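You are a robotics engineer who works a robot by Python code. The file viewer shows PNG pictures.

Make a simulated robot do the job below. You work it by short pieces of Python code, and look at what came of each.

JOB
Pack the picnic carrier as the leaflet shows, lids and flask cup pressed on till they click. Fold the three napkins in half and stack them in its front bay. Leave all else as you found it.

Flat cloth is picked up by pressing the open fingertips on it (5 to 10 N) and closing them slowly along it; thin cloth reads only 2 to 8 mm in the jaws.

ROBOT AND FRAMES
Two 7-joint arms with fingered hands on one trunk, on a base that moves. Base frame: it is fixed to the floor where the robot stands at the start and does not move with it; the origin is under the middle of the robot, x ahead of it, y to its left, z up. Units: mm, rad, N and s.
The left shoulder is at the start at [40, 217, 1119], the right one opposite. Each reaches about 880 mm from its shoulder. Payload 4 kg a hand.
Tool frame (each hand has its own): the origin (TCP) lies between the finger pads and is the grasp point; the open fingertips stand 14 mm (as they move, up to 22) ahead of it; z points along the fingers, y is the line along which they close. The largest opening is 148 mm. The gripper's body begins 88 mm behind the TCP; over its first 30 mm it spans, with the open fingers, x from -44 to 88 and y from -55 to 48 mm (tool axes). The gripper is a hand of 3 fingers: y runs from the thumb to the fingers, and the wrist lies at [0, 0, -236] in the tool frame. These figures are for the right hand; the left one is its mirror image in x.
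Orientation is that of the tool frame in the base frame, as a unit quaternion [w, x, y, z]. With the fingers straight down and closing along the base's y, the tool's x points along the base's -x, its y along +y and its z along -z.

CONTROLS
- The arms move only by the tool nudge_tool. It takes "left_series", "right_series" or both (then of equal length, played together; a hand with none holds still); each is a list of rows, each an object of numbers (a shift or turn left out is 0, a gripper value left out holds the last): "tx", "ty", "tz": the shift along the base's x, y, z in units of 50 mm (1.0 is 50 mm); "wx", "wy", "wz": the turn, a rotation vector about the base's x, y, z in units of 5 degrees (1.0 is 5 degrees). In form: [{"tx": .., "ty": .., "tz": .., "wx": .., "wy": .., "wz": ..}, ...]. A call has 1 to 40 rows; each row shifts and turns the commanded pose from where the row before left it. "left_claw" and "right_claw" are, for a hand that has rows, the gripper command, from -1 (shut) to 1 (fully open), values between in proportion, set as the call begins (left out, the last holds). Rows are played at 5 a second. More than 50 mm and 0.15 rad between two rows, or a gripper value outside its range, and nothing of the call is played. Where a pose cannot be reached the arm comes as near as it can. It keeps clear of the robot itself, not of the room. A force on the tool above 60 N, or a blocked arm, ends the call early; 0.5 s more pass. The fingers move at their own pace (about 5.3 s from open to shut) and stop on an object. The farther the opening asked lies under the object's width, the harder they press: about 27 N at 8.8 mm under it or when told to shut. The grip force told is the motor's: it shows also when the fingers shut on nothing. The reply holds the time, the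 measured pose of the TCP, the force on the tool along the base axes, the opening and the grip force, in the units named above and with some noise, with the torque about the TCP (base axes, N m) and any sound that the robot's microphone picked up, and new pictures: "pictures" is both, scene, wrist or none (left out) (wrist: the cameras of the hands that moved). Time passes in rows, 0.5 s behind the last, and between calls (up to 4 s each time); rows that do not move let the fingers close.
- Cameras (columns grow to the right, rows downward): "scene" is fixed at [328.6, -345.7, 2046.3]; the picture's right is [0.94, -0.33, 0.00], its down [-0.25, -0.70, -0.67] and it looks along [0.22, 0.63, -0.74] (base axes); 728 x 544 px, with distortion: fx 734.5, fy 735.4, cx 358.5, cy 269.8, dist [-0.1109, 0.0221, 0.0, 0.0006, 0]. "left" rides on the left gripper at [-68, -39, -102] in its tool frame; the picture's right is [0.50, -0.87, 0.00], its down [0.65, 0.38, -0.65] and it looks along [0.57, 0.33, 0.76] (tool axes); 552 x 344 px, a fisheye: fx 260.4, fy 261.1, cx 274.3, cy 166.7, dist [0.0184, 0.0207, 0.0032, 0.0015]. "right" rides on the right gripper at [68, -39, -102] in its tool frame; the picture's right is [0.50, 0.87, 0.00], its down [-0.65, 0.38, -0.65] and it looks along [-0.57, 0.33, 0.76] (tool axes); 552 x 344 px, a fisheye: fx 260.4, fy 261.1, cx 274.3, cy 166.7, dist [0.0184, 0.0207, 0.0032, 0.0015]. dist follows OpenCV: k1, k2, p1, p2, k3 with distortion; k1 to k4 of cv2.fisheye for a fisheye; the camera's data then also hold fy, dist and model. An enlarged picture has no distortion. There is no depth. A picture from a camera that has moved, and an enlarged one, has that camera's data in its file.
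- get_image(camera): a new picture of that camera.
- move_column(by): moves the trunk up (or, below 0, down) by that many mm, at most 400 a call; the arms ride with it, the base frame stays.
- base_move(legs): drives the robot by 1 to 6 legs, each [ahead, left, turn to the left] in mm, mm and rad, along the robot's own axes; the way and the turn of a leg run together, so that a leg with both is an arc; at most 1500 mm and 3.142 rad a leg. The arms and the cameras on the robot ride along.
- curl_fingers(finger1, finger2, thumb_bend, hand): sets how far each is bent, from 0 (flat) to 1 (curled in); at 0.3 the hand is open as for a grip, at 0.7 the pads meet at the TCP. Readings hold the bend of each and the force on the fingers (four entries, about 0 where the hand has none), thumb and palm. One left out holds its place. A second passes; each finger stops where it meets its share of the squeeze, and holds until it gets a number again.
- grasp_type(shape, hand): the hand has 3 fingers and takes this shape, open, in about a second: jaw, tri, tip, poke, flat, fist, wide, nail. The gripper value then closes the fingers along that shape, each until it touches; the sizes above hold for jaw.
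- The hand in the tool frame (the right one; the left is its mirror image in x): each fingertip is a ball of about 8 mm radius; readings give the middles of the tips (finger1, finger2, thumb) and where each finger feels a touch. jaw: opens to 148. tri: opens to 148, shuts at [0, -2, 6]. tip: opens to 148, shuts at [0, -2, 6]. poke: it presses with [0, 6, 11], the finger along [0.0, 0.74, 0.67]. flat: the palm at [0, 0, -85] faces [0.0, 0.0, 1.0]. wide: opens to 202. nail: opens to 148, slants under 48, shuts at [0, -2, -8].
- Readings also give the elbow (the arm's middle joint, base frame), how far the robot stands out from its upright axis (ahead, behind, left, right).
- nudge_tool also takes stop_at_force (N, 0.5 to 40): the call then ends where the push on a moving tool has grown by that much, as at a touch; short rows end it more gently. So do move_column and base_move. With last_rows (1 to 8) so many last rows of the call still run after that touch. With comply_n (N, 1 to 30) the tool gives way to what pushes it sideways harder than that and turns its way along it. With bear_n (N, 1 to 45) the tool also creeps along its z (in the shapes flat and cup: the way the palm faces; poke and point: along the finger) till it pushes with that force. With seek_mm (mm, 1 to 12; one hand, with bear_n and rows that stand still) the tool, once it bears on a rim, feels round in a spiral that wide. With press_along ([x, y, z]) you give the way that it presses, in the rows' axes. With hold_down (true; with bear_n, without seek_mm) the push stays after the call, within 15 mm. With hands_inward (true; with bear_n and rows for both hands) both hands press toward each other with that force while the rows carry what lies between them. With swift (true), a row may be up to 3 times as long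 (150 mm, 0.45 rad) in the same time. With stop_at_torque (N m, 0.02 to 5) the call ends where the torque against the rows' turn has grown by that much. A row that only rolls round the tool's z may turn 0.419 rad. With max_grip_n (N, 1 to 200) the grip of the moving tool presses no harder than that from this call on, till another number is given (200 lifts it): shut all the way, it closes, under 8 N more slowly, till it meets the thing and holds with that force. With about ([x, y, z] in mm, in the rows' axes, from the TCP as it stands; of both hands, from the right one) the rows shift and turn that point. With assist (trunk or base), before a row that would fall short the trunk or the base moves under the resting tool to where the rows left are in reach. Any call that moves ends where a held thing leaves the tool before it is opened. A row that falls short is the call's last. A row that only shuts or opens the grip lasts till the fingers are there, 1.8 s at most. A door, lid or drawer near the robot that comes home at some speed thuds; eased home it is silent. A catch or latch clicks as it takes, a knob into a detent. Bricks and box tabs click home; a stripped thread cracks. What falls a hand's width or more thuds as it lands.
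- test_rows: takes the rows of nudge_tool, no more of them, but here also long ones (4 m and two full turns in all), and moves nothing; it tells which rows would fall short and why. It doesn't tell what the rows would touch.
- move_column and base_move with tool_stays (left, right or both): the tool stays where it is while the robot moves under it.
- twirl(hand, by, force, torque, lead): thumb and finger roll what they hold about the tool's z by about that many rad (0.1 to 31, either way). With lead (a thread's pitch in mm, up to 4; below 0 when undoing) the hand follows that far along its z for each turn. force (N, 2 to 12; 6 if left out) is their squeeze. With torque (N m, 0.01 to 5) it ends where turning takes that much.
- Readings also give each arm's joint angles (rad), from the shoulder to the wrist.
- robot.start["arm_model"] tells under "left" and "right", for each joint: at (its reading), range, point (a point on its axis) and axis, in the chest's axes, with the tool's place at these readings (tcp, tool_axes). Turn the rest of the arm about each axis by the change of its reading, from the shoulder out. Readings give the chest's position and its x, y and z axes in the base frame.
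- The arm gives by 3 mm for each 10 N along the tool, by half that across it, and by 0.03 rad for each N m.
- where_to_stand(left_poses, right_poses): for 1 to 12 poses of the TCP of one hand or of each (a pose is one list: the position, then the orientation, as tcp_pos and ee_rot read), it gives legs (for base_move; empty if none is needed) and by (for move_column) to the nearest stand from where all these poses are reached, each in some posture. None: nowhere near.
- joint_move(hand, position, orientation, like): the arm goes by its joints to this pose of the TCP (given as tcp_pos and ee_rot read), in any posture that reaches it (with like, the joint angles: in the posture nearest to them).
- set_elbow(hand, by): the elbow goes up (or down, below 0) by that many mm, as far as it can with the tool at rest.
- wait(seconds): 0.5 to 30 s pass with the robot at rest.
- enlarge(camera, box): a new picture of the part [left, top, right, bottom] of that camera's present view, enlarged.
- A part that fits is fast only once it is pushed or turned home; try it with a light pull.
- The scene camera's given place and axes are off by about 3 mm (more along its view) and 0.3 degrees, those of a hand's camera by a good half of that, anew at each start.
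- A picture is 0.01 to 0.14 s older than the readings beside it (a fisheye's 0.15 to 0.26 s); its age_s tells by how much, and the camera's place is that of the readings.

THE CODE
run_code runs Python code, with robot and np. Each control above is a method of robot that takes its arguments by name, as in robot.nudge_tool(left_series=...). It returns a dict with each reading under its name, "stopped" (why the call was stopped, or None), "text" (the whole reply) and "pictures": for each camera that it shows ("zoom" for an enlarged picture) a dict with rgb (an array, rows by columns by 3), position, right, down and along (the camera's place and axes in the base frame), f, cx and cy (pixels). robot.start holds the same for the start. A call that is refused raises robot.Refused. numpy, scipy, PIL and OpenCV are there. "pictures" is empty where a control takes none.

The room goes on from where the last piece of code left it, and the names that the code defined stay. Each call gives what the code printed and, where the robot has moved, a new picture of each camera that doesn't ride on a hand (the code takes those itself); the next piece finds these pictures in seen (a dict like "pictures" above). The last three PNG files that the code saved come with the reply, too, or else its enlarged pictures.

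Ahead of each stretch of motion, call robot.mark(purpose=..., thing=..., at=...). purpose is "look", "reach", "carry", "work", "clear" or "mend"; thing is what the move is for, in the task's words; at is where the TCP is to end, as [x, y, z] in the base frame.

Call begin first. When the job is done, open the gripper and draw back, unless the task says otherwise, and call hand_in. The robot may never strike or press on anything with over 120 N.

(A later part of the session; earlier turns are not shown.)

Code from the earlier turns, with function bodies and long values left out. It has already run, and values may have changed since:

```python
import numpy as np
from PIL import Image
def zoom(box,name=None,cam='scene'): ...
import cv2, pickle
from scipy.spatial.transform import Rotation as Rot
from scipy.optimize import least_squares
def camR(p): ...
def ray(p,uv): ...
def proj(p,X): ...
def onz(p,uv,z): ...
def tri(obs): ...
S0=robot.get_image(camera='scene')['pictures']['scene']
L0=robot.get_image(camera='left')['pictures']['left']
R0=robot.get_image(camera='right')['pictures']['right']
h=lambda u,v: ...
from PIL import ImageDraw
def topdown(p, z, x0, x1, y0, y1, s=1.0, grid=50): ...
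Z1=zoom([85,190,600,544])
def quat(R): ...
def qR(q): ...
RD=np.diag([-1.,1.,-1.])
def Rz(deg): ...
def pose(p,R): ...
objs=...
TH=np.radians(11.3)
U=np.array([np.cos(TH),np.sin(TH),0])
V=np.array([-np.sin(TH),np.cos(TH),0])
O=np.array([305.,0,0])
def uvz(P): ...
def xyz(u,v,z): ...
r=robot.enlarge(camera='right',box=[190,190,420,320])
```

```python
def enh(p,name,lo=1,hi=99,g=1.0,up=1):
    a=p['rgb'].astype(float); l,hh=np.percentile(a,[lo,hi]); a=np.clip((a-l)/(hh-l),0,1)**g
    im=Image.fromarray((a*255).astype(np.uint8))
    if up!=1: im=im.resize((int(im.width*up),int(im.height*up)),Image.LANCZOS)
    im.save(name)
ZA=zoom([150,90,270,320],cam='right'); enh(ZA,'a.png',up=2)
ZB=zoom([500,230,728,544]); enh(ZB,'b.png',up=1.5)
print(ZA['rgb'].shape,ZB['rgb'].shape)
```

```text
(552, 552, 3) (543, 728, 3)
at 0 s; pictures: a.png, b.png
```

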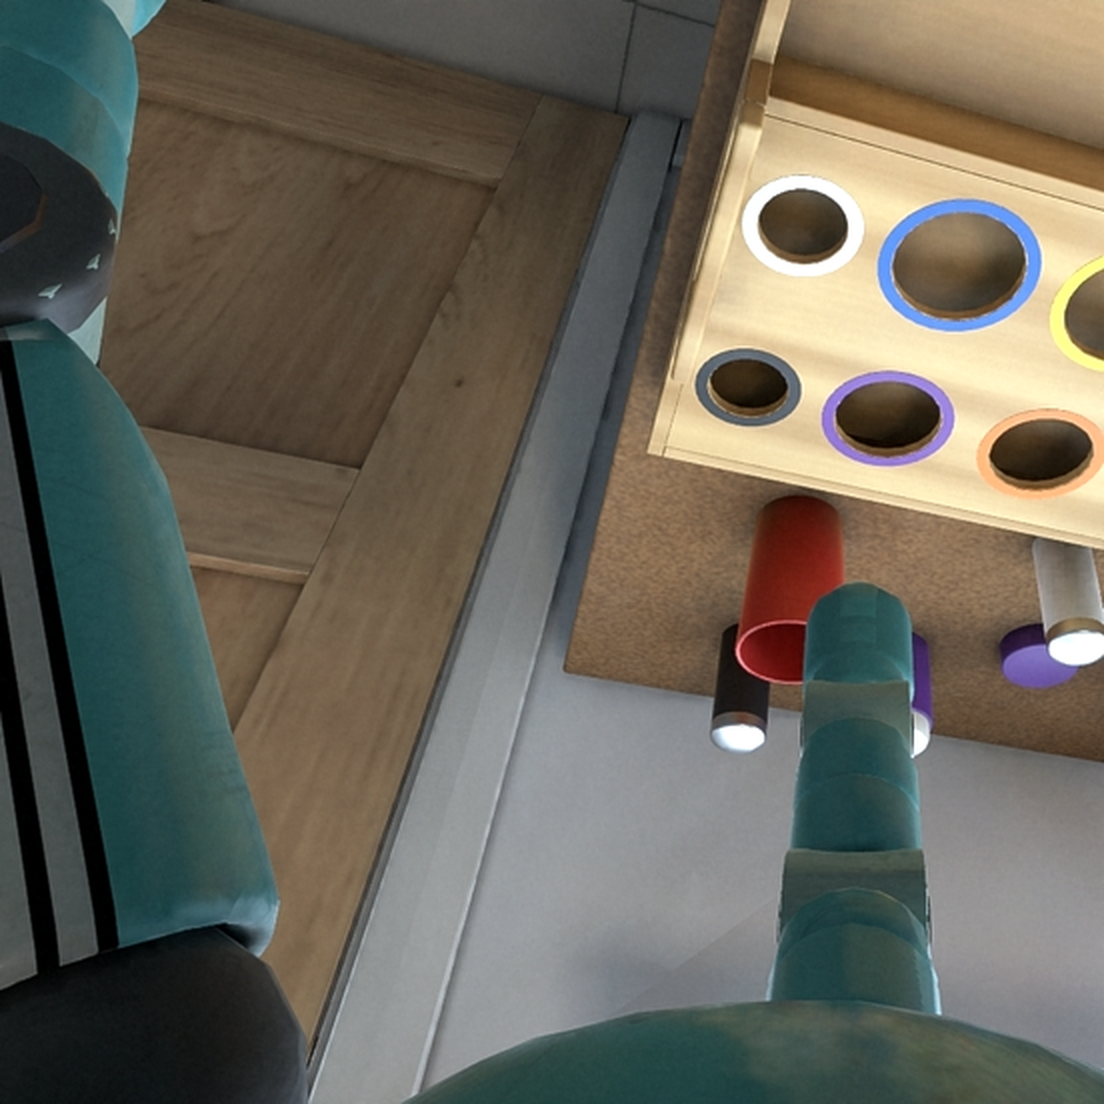

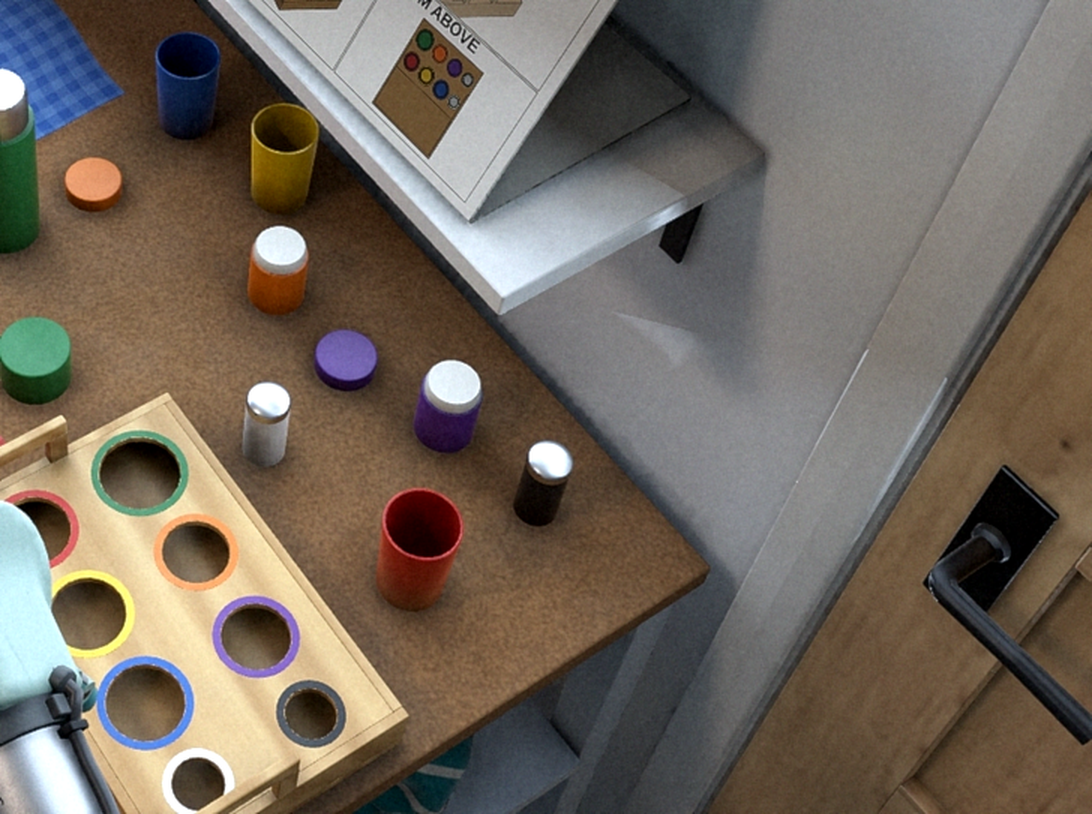

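```python
def sc(u,v,k): return ((u+.5)/k-.5,(v+.5)/k-.5)
def vline(obs):
    A=[];b=[]
    for p,uv in obs:
        d=ray(p,uv)[0]; n=np.array([-d[1],d[0]]); n/=np.linalg.norm(n); A.append(n); b.append(n@np.array(p['position'])[:2])
    x,res,_,_=np.linalg.lstsq(np.array(A),np.array(b),rcond=None); return np.r_[x,0], np.array(A)@x-np.array(b)
X,res=vline([(ZA,sc(487,880,2)),(ZA,sc(447,1020,2)),(ZB,sc(865,352,1.5)),(ZB,sc(797,482,1.5))]); print('frame left edge',uvz(X),res)
X,res=tri([(ZA,sc(306,580,2)),(ZB,sc(900,785,1.5))]); print('door panel',uvz(X),res)
X,res=tri([(ZA,sc(566,670,2)),(ZB,sc(709,568,1.5))]); print('table corner',X,uvz(X),res)
X,res=tri([(ZA,sc(648,455,2)),(ZB,sc(408,716,1.5))]); print('carrier corner',X,uvz(X),res)
for z in (1080,1100,1120,1140,1160):
    print(z,uvz(onz(ZB,sc(765,152,1.5),z)),uvz(onz(ZB,sc(503,298,1.5),z)),uvz(onz(ZB,sc(499,316,1.5),z)))
```

```text
frame left edge [712.3 -11.7   0. ] [-0.8  0.8 -0.3  0.3]
door panel [ 703.4 -184.2  727. ] [3.2, 3.2]
table corner [965.7 134.1 778.2] [674.2   2.1 778.2] [2.6, 2.6]
carrier corner [685.6  87.3 830.5] [390.3  11.1 830.5] [3.1, 3.1]
1080 [ 754.6  134.1 1080. ] [ 520.7  129.5 1080. ] [ 509.5  119.6 1080. ]
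1100 [ 738.   124.2 1100. ] [ 509.   119.7 1100. ] [ 498.1  110.1 1100. ]
1120 [ 721.5  114.3 1120. ] [ 497.3  109.9 1120. ] [ 486.6  100.5 1120. ]
1140 [ 704.9  104.4 1140. ] [ 485.6  100.1 1140. ] [ 475.1   90.9 1140. ]
1160 [ 688.4   94.5 1160. ] [ 473.9   90.3 1160. ] [ 463.7   81.3 1160. ]
at 0 s; pictures: none, as the robot has not moved
```

```python
from scipy.ndimage import map_coordinates, gaussian_filter, gaussian_filter1d
def circ(c,r,ang): 
    ang=np.asarray(ang); return np.array(c,float)+np.c_[r*np.cos(ang),r*np.sin(ang),0*ang]
def samp(p,uv):
    if '_f' not in p: p['_f']=gaussian_filter(p['rgb'].astype(np.float32),(0.8,0.8,0))
    return np.stack([map_coordinates(p['_f'][...,k],[uv[:,1],uv[:,0]],order=1,mode='nearest') for k in range(3)],-1)
def edges(p,c,r,w=3,angs=None,minG=3):
    if angs is None: angs=np.radians(np.arange(0,360,4))
    out=[]; rs=np.arange(r-w,r+w+.01,0.1); H,W=p['rgb'].shape[:2]
    for a in angs:
        P=np.array(c,float)+np.c_[rs*np.cos(a),rs*np.sin(a),0*rs]; uv=proj(p,P)
        if uv.min()<2 or uv[:,0].max()>W-3 or uv[:,1].max()>H-3: continue
        s=samp(p,uv); g=np.linalg.norm(gaussian_filter1d(s,2,axis=0,order=1),axis=1)*10
        i=np.argmax(g)
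        if 1<i<len(rs)-2 and g[i]>minG: out.append(uv[i])
    return np.array(out)
def fit2(P,r=None):
    c0=P.mean(0)[:2]; r0=np.linalg.norm(P[:,:2]-c0,axis=1).mean()
    if r is None:
        s=least_squares(lambda x:np.linalg.norm(P[:,:2]-x[:2],axis=1)-x[2],[*c0,r0],loss='cauchy',f_scale=0.3); x=s.x
    else:
        s=least_squares(lambda x:np.linalg.norm(P[:,:2]-x[:2],axis=1)-r,c0,loss='cauchy',f_scale=0.3); x=np.r_[s.x,r]
    return x, float(np.mean(np.abs(s.fun)<0.5))
def fitc(p,c,r,w=3,angs=None,it=3,fixr=False,minG=3):
    c=np.array(c,float)
    for i in range(it):
        E=edges(p,c,r,w if i==0 else max(1.5,w/2),angs,minG)
        if len(E)<6: return c,r,0,E
        P=onz(p,E,c[2]); 
        s=least_squares(lambda x:np.linalg.norm(P[:,:2]-x[:2],axis=1)-(r if fixr else x[2]),[c[0],c[1],r],loss='cauchy',f_scale=0.4)
        c[:2]=s.x[:2]; r=r if fixr else s.x[2]; q=float(np.mean(np.abs(s.fun)<0.5))
    return c,r,q,E
def zoomat(cam,P,half,base=None):
    b=base if base is not None else (S0 if cam=='scene' else robot.get_image(camera=cam)['pictures'][cam])
    uv=proj(b,P)[0]; H,W=b['rgb'].shape[:2]; hx=half*(4/3 if cam=='scene' else 1)
    box=[max(0,uv[0]-hx),max(0,uv[1]-half),min(W,uv[0]+hx),min(H,uv[1]+half)]
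    return zoom([int(round(v)) for v in box],cam=cam)
def draw(p,name,circles=(),pts=(),up=1,lines=()):
    im=Image.fromarray(p['rgb']).resize((int(p['rgb'].shape[1]*up),int(p['rgb'].shape[0]*up)),Image.LANCZOS); d=ImageDraw.Draw(im)
    for c,r in circles:
        uv=(proj(p,circ(c,r,np.linspace(0,2*np.pi,73)))+.5)*up-.5
        for q in uv: d.ellipse([q[0]-.7,q[1]-.7,q[0]+.7,q[1]+.7],fill=(255,0,255))
    for P in pts:
        q=(proj(p,P)[0]+.5)*up-.5; d.line([q[0]-5,q[1],q[0]+5,q[1]],fill=(255,255,0)); d.line([q[0],q[1]-5,q[0],q[1]+5],fill=(255,255,0))
    for Ls in lines:
        uv=(proj(p,np.array(Ls,float))+.5)*up-.5; d.line([tuple(q) for q in uv],fill=(0,255,255))
    if name: im.save(name)
    return im
holes0=dict(green=(577.4,329.7,36.5),orange=(594,252,30.5),purple=(608.3,175,31),black=(623.8,110.7,23.5),red=(488,310,33.5),yellow=(503,234,33.5),blue=(519,157,33.5),white=(534,93,24))
HR={};HS={};HRp={};HSp={}
for n,(x,y,r) in holes0.items():
    p=zoomat('right',(x,y,828),45,R0); HRp[n]=p; c,rr,q,E=fitc(p,(x,y,828),r,w=3.5); HR[n]=(c,rr,E)
    ci,ri,qi,_=fitc(p,c,rr-6,w=2.5)
    p=zoomat('scene',(x,y,828),45); HSp[n]=p; c2,rr2,q2,E2=fitc(p,(x,y,828),r,w=3.5); HS[n]=(c2,rr2,E2)
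    ci2,ri2,qi2,_=fitc(p,c2,rr2-6,w=2.5)
    print(n,'R',c,round(rr,1),round(q,2),'in',round(ri,1),'| S',c2,round(rr2,1),round(q2,2),'in',round(ri2,1), tri([(R0,proj(R0,c)),(S0,proj(S0,c2))]))
draw(HRp['orange'],'a.png',[(HR[n][0],HR[n][1]) for n in HR])
draw(HSp['orange'],'b.png',[(HS[n][0],HS[n][1]) for n in HR])
```

```text
green R [578.7 331.1 828. ] 37.1 1.0 in 30.6 | S [576.1 329.1 828. ] 33.9 0.48 in 27.8 (array([575.1, 326.5, 832.8]), [0.1, 0.1])
orange R [594.  251.8 828. ] 27.9 0.48 in 22.1 | S [592.7 249.7 828. ] 31.1 1.0 in 24.9 (array([592. , 249.1, 830.7]), [0.7, 0.7])
purple R [610.6 174.3 828. ] 29.5 0.29 in 22.5 | S [609.2 174.  828. ] 31.1 1.0 in 24.9 (array([608.7, 173.1, 830.2]), [0.1, 0.1])
black R [626.3 114.1 828. ] 24.3 1.0 in 17.9 | S [623.5 108.8 828. ] 24.1 1.0 in 17.9 (array([623.3, 110.7, 830.3]), [2.6, 2.6])
red R [488.2 312.1 828. ] 33.9 1.0 in 27.5 | S [485.9 306.2 828. ] 33.7 0.73 in 27.6 (array([483.8, 301.8, 838.3]), [1.2, 1.2])
yellow R [505.  236.3 828. ] 33.8 0.92 in 28.0 | S [502.4 230.6 828. ] 33.6 0.76 in 27.6 (array([500.4, 227.9, 837.5]), [1.8, 1.8])
blue R [521.4 160.  828. ] 33.9 1.0 in 27.7 | S [518.7 154.5 828. ] 33.7 0.98 in 27.6 (array([517.6, 154.6, 834. ]), [2.4, 2.4])
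white R [535.8  94.5 828. ] 24.2 1.0 in 18.3 | S [532.9  89.4 828. ] 24.1 0.86 in 18.2 (array([533. ,  91. , 830.9]), [2.6, 2.6])
at 0 s; pictures: a.png, b.png
```

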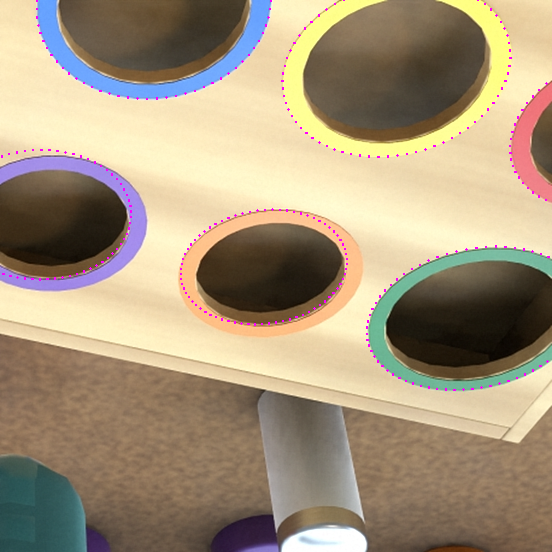

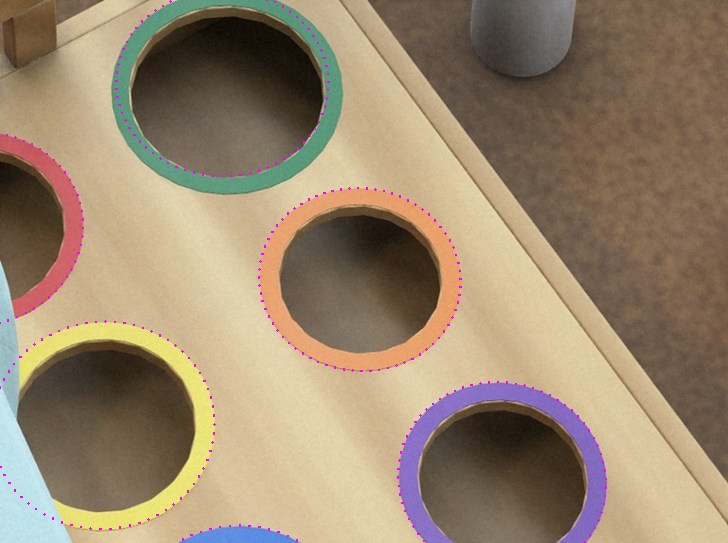

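```python
RO=dict(green=37,orange=31,purple=31,black=24.1,red=33.7,yellow=33.7,blue=33.7,white=24.1)
initR=dict(green=(578.7,331.1),orange=(595.5,254.8),purple=(612.3,178.5),black=(626.3,114.1),red=(488.2,312.1),yellow=(505,236.3),blue=(521.4,160),white=(535.8,94.5))
for n,(x,y) in initR.items():
    HR[n]=[fitc(HRp[n],(x,y,828),RO[n]+.1,w=2)[i] for i in (0,1,3,2)]
    HS[n]=[fitc(HSp[n],(x-2.8,y-5.4,828),RO[n],w=2)[i] for i in (0,1,3,2)]
    print(n,HR[n][0],round(HR[n][1],2),round(HR[n][3],2),HS[n][0],round(HS[n][1],2),round(HS[n][3],2),HR[n][0]-HS[n][0])
A=np.array([HR[n][0][:2] for n in RO]); B=np.array([HS[n][0][:2] for n in RO])
a=A-A.mean(0); b=B-B.mean(0); za=a[:,0]+1j*a[:,1]; zb=b[:,0]+1j*b[:,1]; k=np.vdot(zb,za)/np.vdot(zb,zb)
print('scale',abs(k),'rot',np.degrees(np.angle(k)),'dz',(abs(k)-1)/(1/354-1/1218))
# things
tops=dict(flask=((306,265),960),cup=((321,366),805),olid=((344,301),785),btum=((382,250),865),ytum=((421,279),865),ojar=((419,329),840),plid=((445,371),785),pjar=((488,383),840),pepper=((526,413),850),salt=((414,390),850),rtum=((476,437),865))
ims=[];OZ={}
for n,(px,z) in tops.items():
    P=onz(S0,px,z); mid=P.copy(); mid[2]=(z+770)/2
    OZ[n]=zoomat('scene',mid,45); ims.append(OZ[n]['rgb'][:,164:564])
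Image.fromarray(np.hstack(ims[:4])).save('a.png');Image.fromarray(np.hstack(ims[4:8])).save('b.png');Image.fromarray(np.hstack(ims[8:])).save('c.png')
```

```text
green [578.7 331.1 828. ] 37.11 1.0 [576.3 325.7 828. ] 37.0 1.0 [2.4 5.4 0. ]
orange [595.3 255.4 828. ] 31.27 1.0 [592.7 249.7 828. ] 31.13 1.0 [2.6 5.7 0. ]
purple [612.  179.4 828. ] 31.23 1.0 [609.2 174.  828. ] 31.06 1.0 [2.8 5.4 0. ]
black [626.3 114.1 828. ] 24.26 1.0 [623.5 108.8 828. ] 24.1 1.0 [2.8 5.3 0. ]
red [488.2 312.1 828. ] 33.93 1.0 [485.8 306.2 828. ] 33.76 0.75 [2.4 5.9 0. ]
yellow [505.  236.3 828. ] 33.83 0.91 [502.4 230.6 828. ] 33.64 0.76 [2.7 5.8 0. ]
blue [521.4 160.  828. ] 33.93 1.0 [518.7 154.5 828. ] 33.75 0.99 [2.7 5.5 0. ]
white [535.8  94.5 828. ] 24.15 1.0 [532.9  89.4 828. ] 24.07 0.86 [2.9 5.1 0. ]
scale 1.0018276828488886 rot 0.05272297851975537 dz 0.9120898950474322
at 0 s; pictures: a.png, b.png, c.png
```

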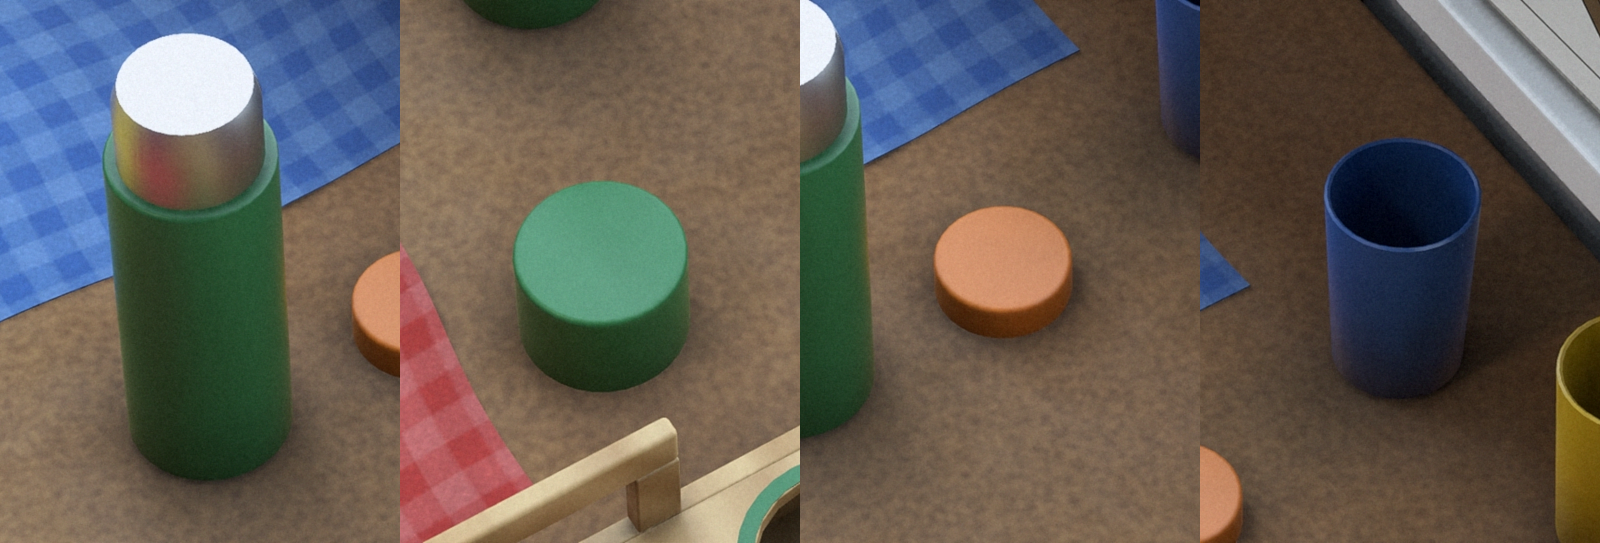

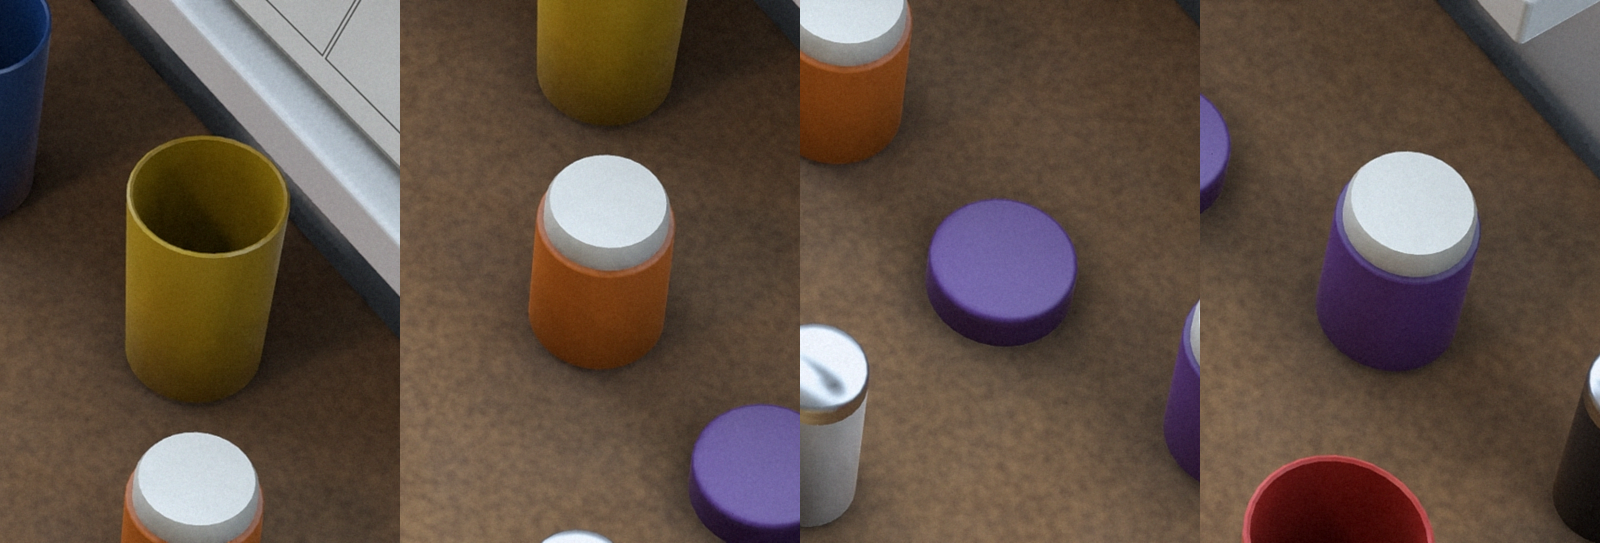

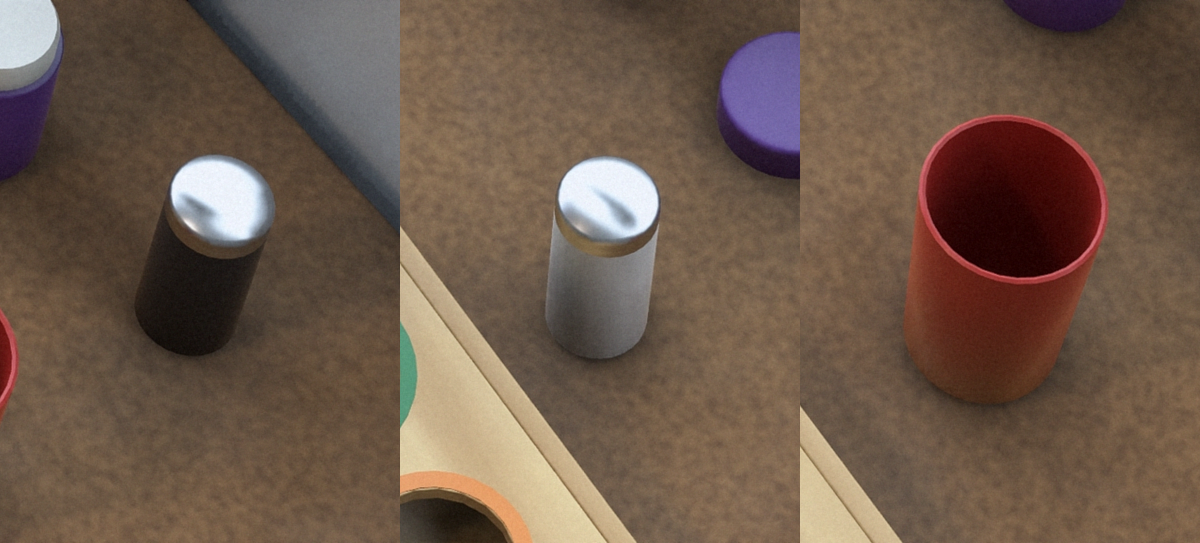

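```python
SC_SH=np.array([2.0,4.4,0.])
def cs(p):
    q=dict(p); q['position']=np.array([328.6,-345.7,2046.3])+SC_SH; return q
man=dict( # top ellipse l,r,t,b ; base bottom px ; base l,r  (in crop coords)
 flask=((116,254,34,135),(212,479)),cup=((114,288,181,326),(204,390)),olid=((135,272,206,310),(203,337)),btum=((125,281,140,250),(196,397)),
 ytum=((127,291,136,258),(192,403)),ojar=((149,268,155,247),(195,368)),plid=((129,277,199,321),(201,345)),pjar=((151,275,152,255),(183,369)),
 pepper=((168,275,155,245),(183,354)),salt=((157,260,157,243),(195,358)),rtum=((119,308,115,283),(180,403)))
zg=dict(flask=955,cup=810,olid=790,btum=865,ytum=865,ojar=842,plid=790,pjar=842,pepper=848,salt=848,rtum=865)
TOP={}
for n,(e,bp) in man.items():
    p=cs(OZ[n]); z=zg[n]; cu,cv=(e[0]+e[1])/2+164,(e[2]+e[3])/2
    c=onz(p,(cu,cv),z); r=np.linalg.norm(onz(p,(e[1]+164,cv),z)-onz(p,(e[0]+164,cv),z))/2
    c2,r2,q,E=fitc(p,c,r,w=1.2,it=2); TOP[n]=(c2,r2,E); print(n,c,round(r,1),c2,round(r2,1),round(q,2))
ims=[];RZ={}
for n in ['cup','ojar','ytum','plid','pepper','salt','rtum']:
    c,r,_=TOP[n]; RZ[n]=zoomat('right',c-[0,0,15],30,R0); ims.append(np.array(draw(RZ[n],None,[(c,r)])))
Image.fromarray(np.hstack(ims[:3])).save('a.png');Image.fromarray(np.hstack(ims[3:5])).save('b.png');Image.fromarray(np.hstack(ims[5:])).save('c.png')
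```

```text
flask [562.1 628.8 955. ] 23.0 [562.  629.3 955. ] 23.0 1.0
cup [540.9 477.  810. ] 29.4 [540.8 478.1 810. ] 28.9 0.96
olid [647.9 643.6 790. ] 25.2 [647.5 644.  790. ] 24.8 0.98
btum [753.9 690.8 865. ] 28.6 [753.7 691.4 865. ] 28.7 0.91
ytum [802.  582.2 865. ] 29.1 [801.8 583.  865. ] 28.8 0.81
ojar [757.7 483.9 842. ] 20.4 [757.5 484.2 842. ] 20.0 0.96
plid [783.1 397.  790. ] 25.4 [783.  397.6 790. ] 24.6 0.93
pjar [833.  315.3 842. ] 20.3 [833.  315.9 842. ] 20.0 0.92
pepper [867.5 226.1 848. ] 17.1 [868.1 226.4 848. ] 16.2 0.87
salt [689.  345.1 848. ] 16.6 [689.1 345.9 848. ] 15.8 0.79
rtum [748.4 201.5 865. ] 29.0 [748.4 202.1 865. ] 28.9 0.84
at 0 s; pictures: a.png, b.png, c.png
```

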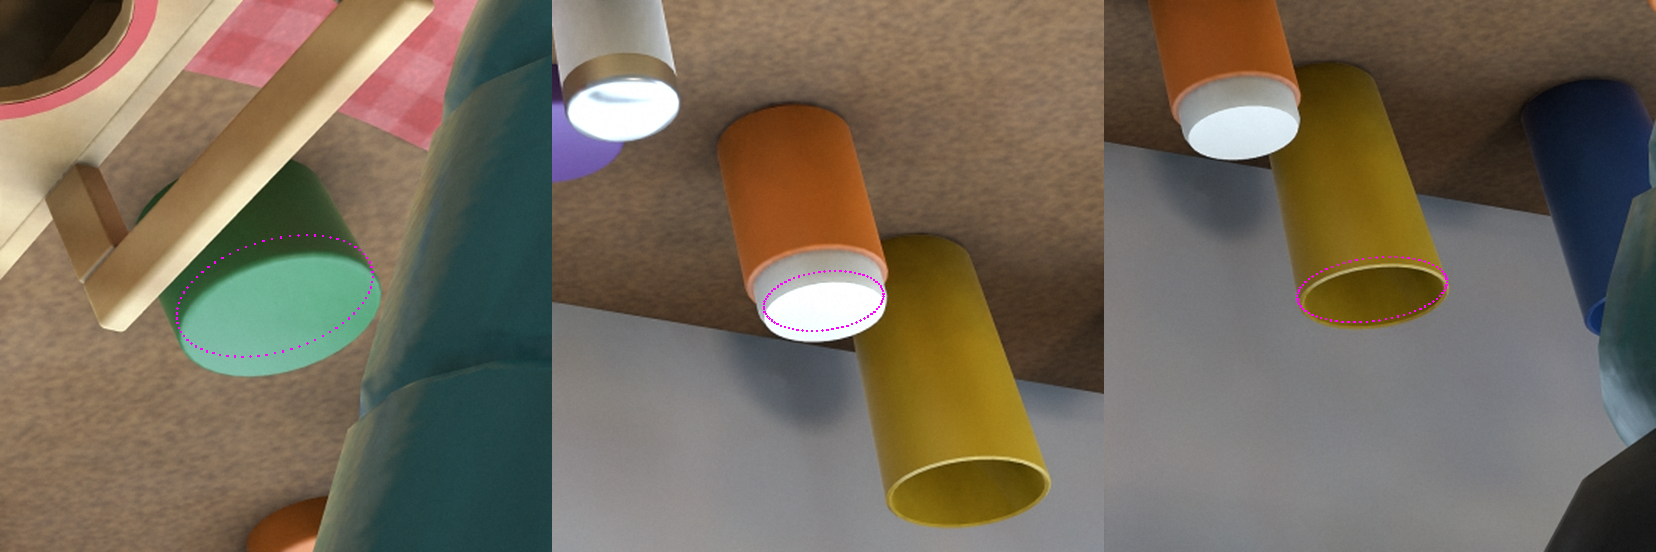

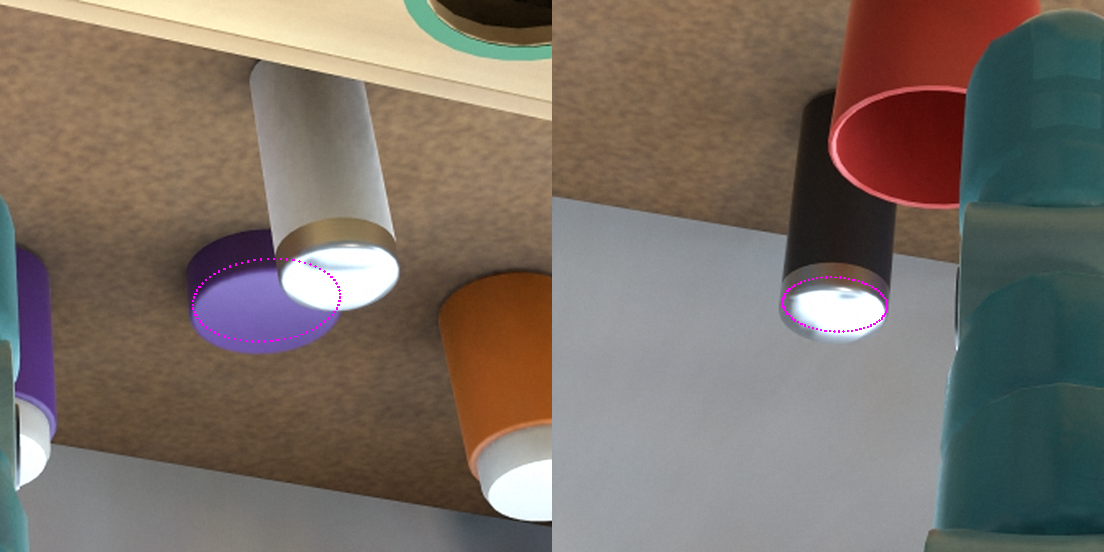

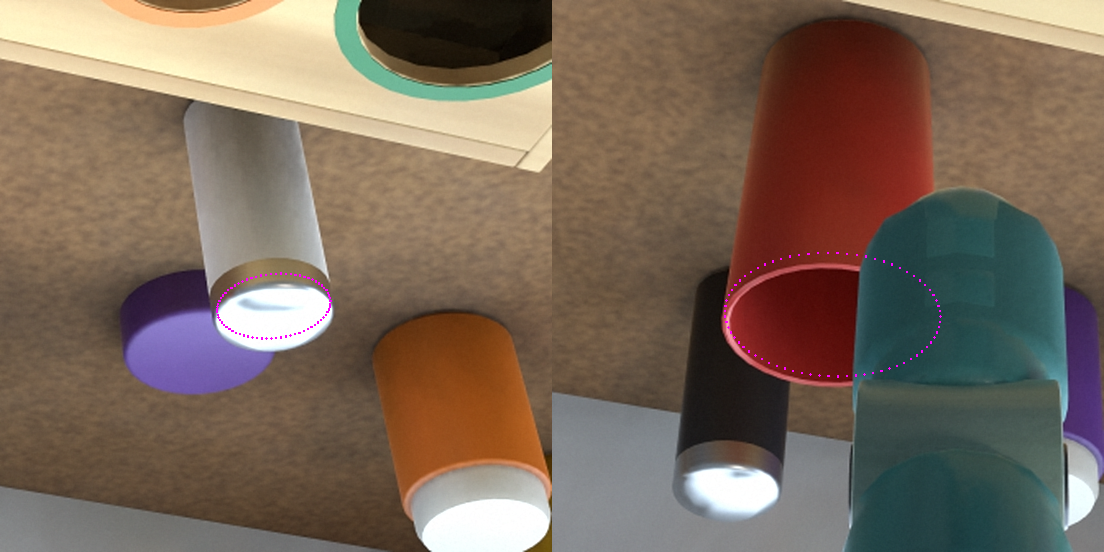

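```python
rc=dict(cup=(281,315.5),ojar=(272.5,311.5),ytum=(270,297),plid=(267,312.5),pepper=(283.5,314),salt=(273.5,317.5),rtum=(280,324.5))
for n,px in rc.items():
    p=cs(OZ[n]); X,res=tri([(p,proj(p,TOP[n][0])),(RZ[n],px)]); print(n,X,res)
# base radius by silhouette; height for a given table z
def along_ray(p,c,z): return onz(p,proj(p,c),z)
rb=dict(flask=28.7,cup=29,olid=25,btum=25.5,ytum=25.5,ojar=23,plid=25,pjar=23,pepper=16.3,salt=16.3,rtum=25.5)
OB={}
for zt in (775,):
  for n,(e,bp) in man.items():
    p=cs(OZ[n]); best=None
    for z in np.arange(780,1000,0.25):
        c=along_ray(p,TOP[n][0],z); b=np.array([c[0],c[1],zt+0.5]); uv=proj(p,circ(b,rb[n]-0.5,np.linspace(0,6.28,180)))
        err=abs(uv[:,1].max()-bp[1])
        if best is None or err<best[0]: best=(err,c,uv[uv[:,1].argmax()])
    c=best[1]; rt=TOP[n][1]*(2046.3-c[2])/(2046.3-TOP[n][0][2]); OB[n]=(c,rt); print(zt,n,c,uvz(c),'h',round(c[2]-zt,1),'rtop',round(rt,1),best[2]-[164,0],bp)
ims=[np.array(draw(cs(OZ[n]),None,[OB[n],([*OB[n][0][:2],775],rb[n])]))[:,164:564] for n in OB]
Image.fromarray(np.hstack(ims[:4])).save('a.png');Image.fromarray(np.hstack(ims[4:8])).save('b.png');Image.fromarray(np.hstack(ims[8:])).save('c.png')
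```

```text
cup [538.3 470.5 822. ] [0.6, 0.6]
ojar [755.4 480.9 847.3] [0.3, 0.3]
ytum [800.  580.5 868.7] [0.5, 0.5]
plid [780.4 394.3 796.6] [0.6, 0.6]
pepper [866.4 225.5 851.7] [0.7, 0.7]
salt [687.4 343.2 853.3] [0.3, 0.3]
rtum [747.2 201.  868.2] [0.4, 0.4]
775 flask [561.8 628.4 956. ] [375.  565.9 956. ] h 181.0 rtop 23.0 [208.8 479.1] (212, 479)
775 cup [539.7 473.8 816.5] [323.  418.6 816.5] h 41.5 rtop 28.7 [202.7 390. ] (204, 390)
775 olid [647.1 642.8 791.5] [461.4 563.3 791.5] h 16.5 rtop 24.8 [202.8 337. ] (203, 337)
775 btum [755.1 694.9 861. ] [577.6 593.2 861. ] h 86.0 rtop 28.8 [198.8 397.1] (196, 397)
775 ytum [802.8 585.1 862.2] [602.8 476.2 862.2] h 87.2 rtop 28.9 [197.4 402.8] (192, 403)
775 ojar [757.3 483.9 842.5] [538.3 385.9 842.5] h 67.5 rtop 20.0 [200.2 368. ] (195, 368)
775 plid [782.4 396.7 791.5] [545.9 295.5 791.5] h 16.5 rtop 24.6 [204.6 345.1] (201, 345)
775 pjar [832.9 315.8 842.2] [579.5 206.2 842.2] h 67.2 rtop 20.0 [194.6 368.8] (183, 369)
775 pepper [868.4 226.8 847.2] [596.9 112.  847.2] h 72.2 rtop 16.2 [193.4 354.1] (183, 354)
775 salt [689.1 345.9 848. ] [444.4 263.9 848. ] h 73.0 rtop 15.8 [198.6 358.1] (195, 358)
775 rtum [749.3 203.2 862.5] [475.5 112.3 862.5] h 87.5 rtop 28.9 [189.5 403.2] (180, 403)
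at 0 s; pictures: a.png, b.png, c.png
```

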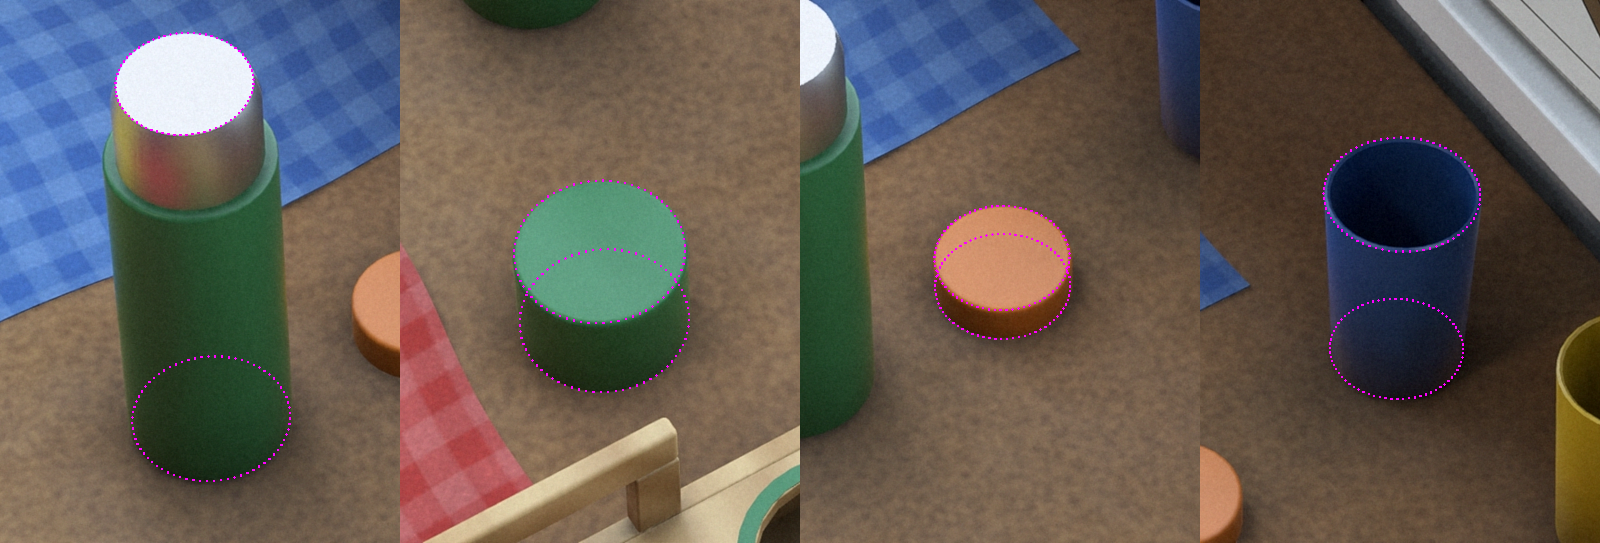

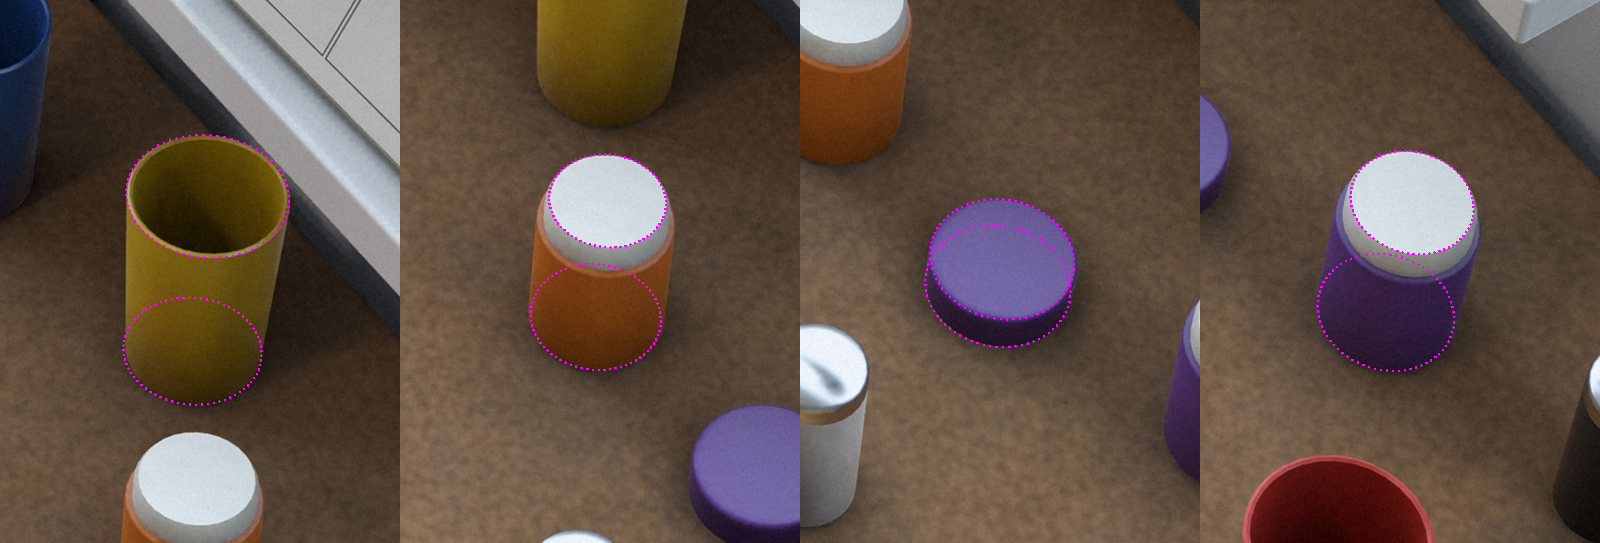

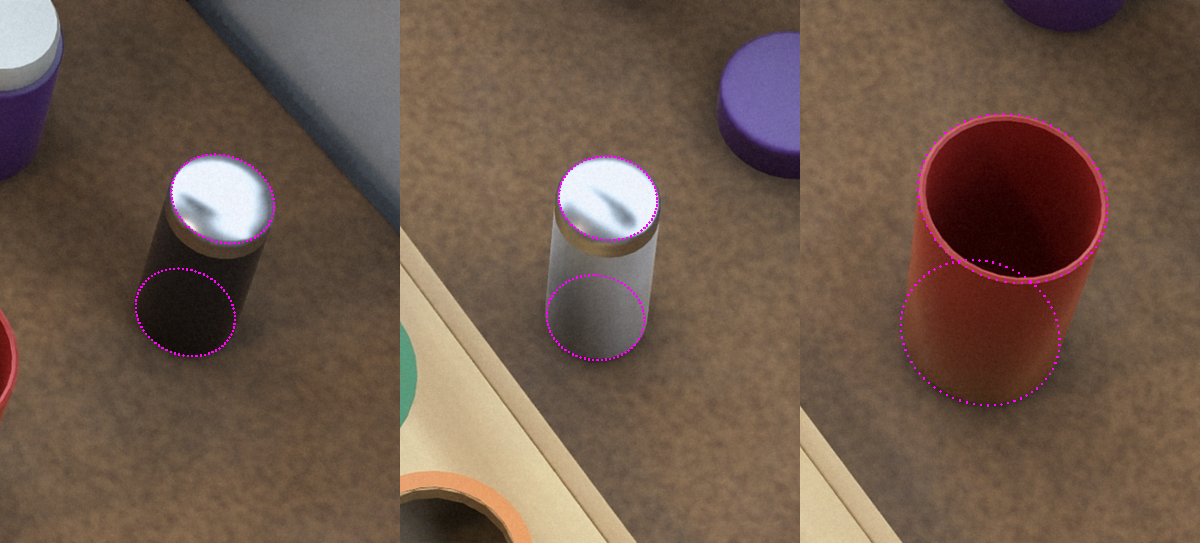

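```python
ZT=779.
for n in OB:
    p=cs(OZ[n]); c=along_ray(p,OB[n][0],OB[n][0][2]+4.7); OB[n]=(c,OB[n][1]); print(n,c,uvz(c))
HOLE={n:np.r_[0.65*onz(R0,proj(R0,HR[n][0]),829)[:2]+0.35*onz(cs(S0),proj(S0,HS[n][0]),829)[:2],829] for n in HR}
for n in HOLE: print(n,HOLE[n],uvz(HOLE[n]))
for px in [(693,55),(740,170),(800,260),(850,335),(975,270),(655,130),(700,185)]:
    d=ray(L0,h(*px))[0]; o=L0['position']; n=np.array([-d[1],d[0]]); n/=np.linalg.norm(n); t=-((o[:2]-[-3.8,1.4])@d[:2])/(d[:2]@d[:2])
    print(px,'dist of ray from axis',round(n@(o[:2]-[-3.8,1.4]),1),'normal',n.round(2),'closest pt',o+d*t)
p=zoom([350,0,552,200],'a.png',cam='left')
# wrist housing
st=robot.start
ims=[]
for hnd,cen in (('left',None),('right',None)):
    R=qR(st[hnd+'_ee_rot']); T=np.array(st[hnd+'_tcp_pos']); W=T+R@[0,0,-236]
    p=cs(zoomat('scene',W-[0,0,60],95))
    d=(W-p['position']); d/=np.linalg.norm(d); e1=np.cross(d,[0,0,1]); e1/=np.linalg.norm(e1); e2=np.cross(d,e1)
    a=np.linspace(0,2*np.pi,60)
    lines=[W+r*(np.outer(np.cos(a),e1)+np.outer(np.sin(a),e2)) for r in (40,60)]+[[T,W]]+[[W,np.array(st[hnd+'_elbow'])]]
    draw(p,'b.png' if hnd=='left' else 'c.png',circles=[(T+R@[0,0,-100],48)],pts=[T+R@np.array(f) for f in st[hnd+'_fingertips']]+[W,T],lines=lines,up=1.4)
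```

```text
flask [560.8 624.2 960.7] [373.2 562.  960.7]
cup [538.9 470.7 821.2] [321.6 415.7 821.2]
olid [645.9 639.2 796.2] [459.6 560.  796.2]
btum [753.4 690.8 865.7] [575.1 589.5 865.7]
ytum [801.  581.4 867. ] [600.3 473.  867. ]
ojar [755.6 480.7 847.2] [536.1 383.  847.2]
plid [780.8 394.  796.2] [543.7 293.1 796.2]
pjar [830.9 313.2 847. ] [577.1 204.1 847. ]
pepper [866.3 224.5 852. ] [594.4 110.2 852. ]
salt [687.7 343.2 852.7] [442.5 261.5 852.7]
rtum [747.6 201.1 867.2] [473.4 110.5 867.2]
green [578. 330. 829.] [332.3 270.1 829. ]
orange [594.5 254.3 829. ] [333.7 192.7 829. ]
purple [611.1 178.5 829. ] [335.1 115.1 829. ]
black [625.3 113.4 829. ] [336.4  48.5 829. ]
red [487.7 310.8 829. ] [240. 269. 829.]
yellow [504.4 235.2 829. ] [241.6 191.6 829. ]
blue [520.7 159.2 829. ] [242.7 113.8 829. ]
white [535.   93.9 829. ] [244.  47. 829.]
(693, 55) dist of ray from axis -77.7 normal [ 0.5 -0.9] closest pt [ -39.8   70.2 -274.9]
(740, 170) dist of ray from axis -178.7 normal [ 0.3 -1. ] closest pt [-50.3 173.9 408.8]
(800, 260) dist of ray from axis -183.6 normal [ 0.2 -1. ] closest pt [-49.6 179.2 675. ]
(850, 335) dist of ray from axis -181.2 normal [ 0.2 -1. ] closest pt [-49.9 176.7 815.4]
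(975, 270) dist of ray from axis -34.9 normal [ 0.5 -0.8] closest pt [-22.7  30.8 828.2]
(655, 130) dist of ray from axis -268.1 normal [ 0.1 -1. ] closest pt [-17.5 269.2 173.8]
(700, 185) dist of ray from axis -246.9 normal [ 0.1 -1. ] closest pt [-29.4 247.  437.5]
at 0 s; pictures: a.png, b.png, c.png
```

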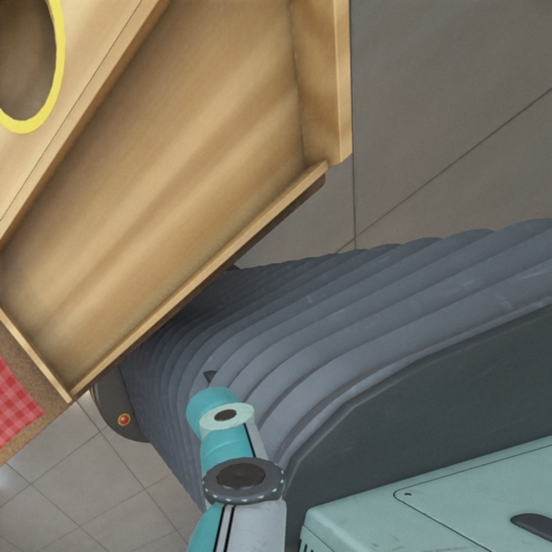

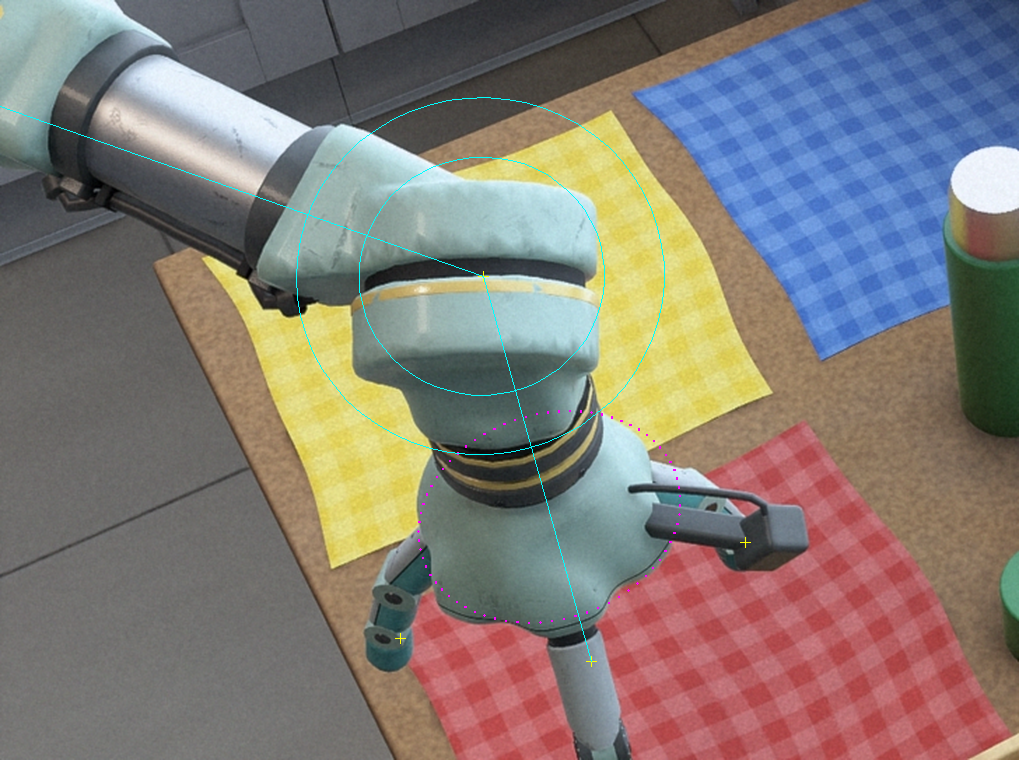

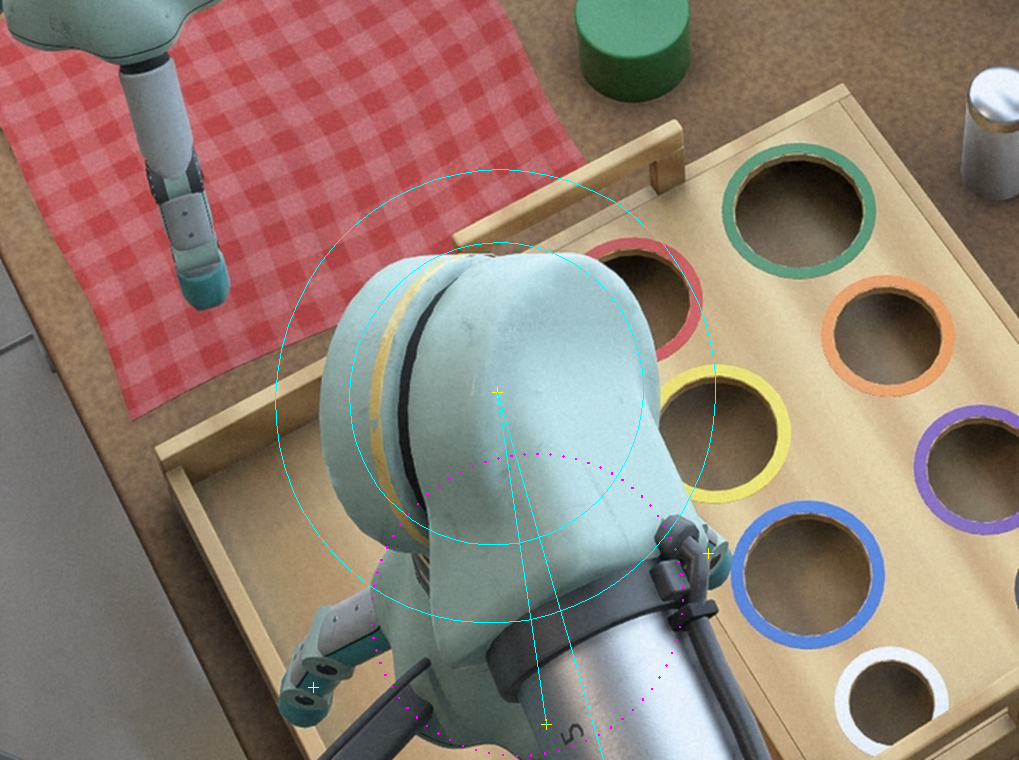

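```python
p=zoom([350,0,552,200],cam='left')
for px in [(240,267),(350,250),(450,234),(548,219)]:
    d=ray(p,px)[0]; o=p['position']; n=np.array([-d[1],d[0]]); n/=np.linalg.norm(n); t=-((o[:2]-[-3.8,1.4])@d[:2])/(d[:2]@d[:2])
    print(px,'dist',round(n@(o[:2]-[-3.8,1.4]),1),'normal',n.round(2),'closest pt',o+d*t)
for px in [(350,405),(480,338),(550,316),(300,455)]:
    print([onz(p,px,z) for z in (900,950)])
R=qR(st['right_ee_rot']); T=np.array(st['right_tcp_pos'])
draw(R0,'a.png',pts=[T+R@np.array(f) for f in st['right_fingertips']]+[T],up=2)
import inspect
print([m for m in dir(robot) if not m.startswith('_')])
r=robot.get_image(camera='scene'); print(r.keys())
print(robot.where_to_stand(left_poses=[pose(xyz(373,562,950),Rz(101)@RD),pose(xyz(332,270,1020),Rz(101)@RD),pose(xyz(460,560,802),Rz(101)@RD),pose(xyz(334,193,870),Rz(101)@RD)])['text'])
```

```text
(240, 267) dist 244.0 normal [ 0.9 -0.4] closest pt [221.8 -91.6 476.9]
(350, 250) dist 242.0 normal [ 0.9 -0.4] closest pt [219.5 -91.9 713.1]
(450, 234) dist 241.6 normal [ 0.9 -0.4] closest pt [219.  -92.  816.9]
(548, 219) dist 240.9 normal [ 0.9 -0.4] closest pt [218.2 -92.1 878.8]
[array([128.9,  33.4, 900. ]), array([174.1,  79.7, 950. ])]
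[array([146.7, -60.9, 900. ]), array([188.7,   2.5, 950. ])]
[array([ 138.9, -107.8,  900. ]), array([182.3, -35.9, 950. ])]
[array([ 79.8,  75.4, 900. ]), array([133.9, 114.1, 950. ])]
['Refused', 'start']
dict_keys(['stopped', 'text', 'taken', 'pictures'])
legs: [[75.0, 225.0, 0.0], [0.0, 0.0, -0.524]]
by: -200.0
at 0 s; pictures: scene, a.png
```

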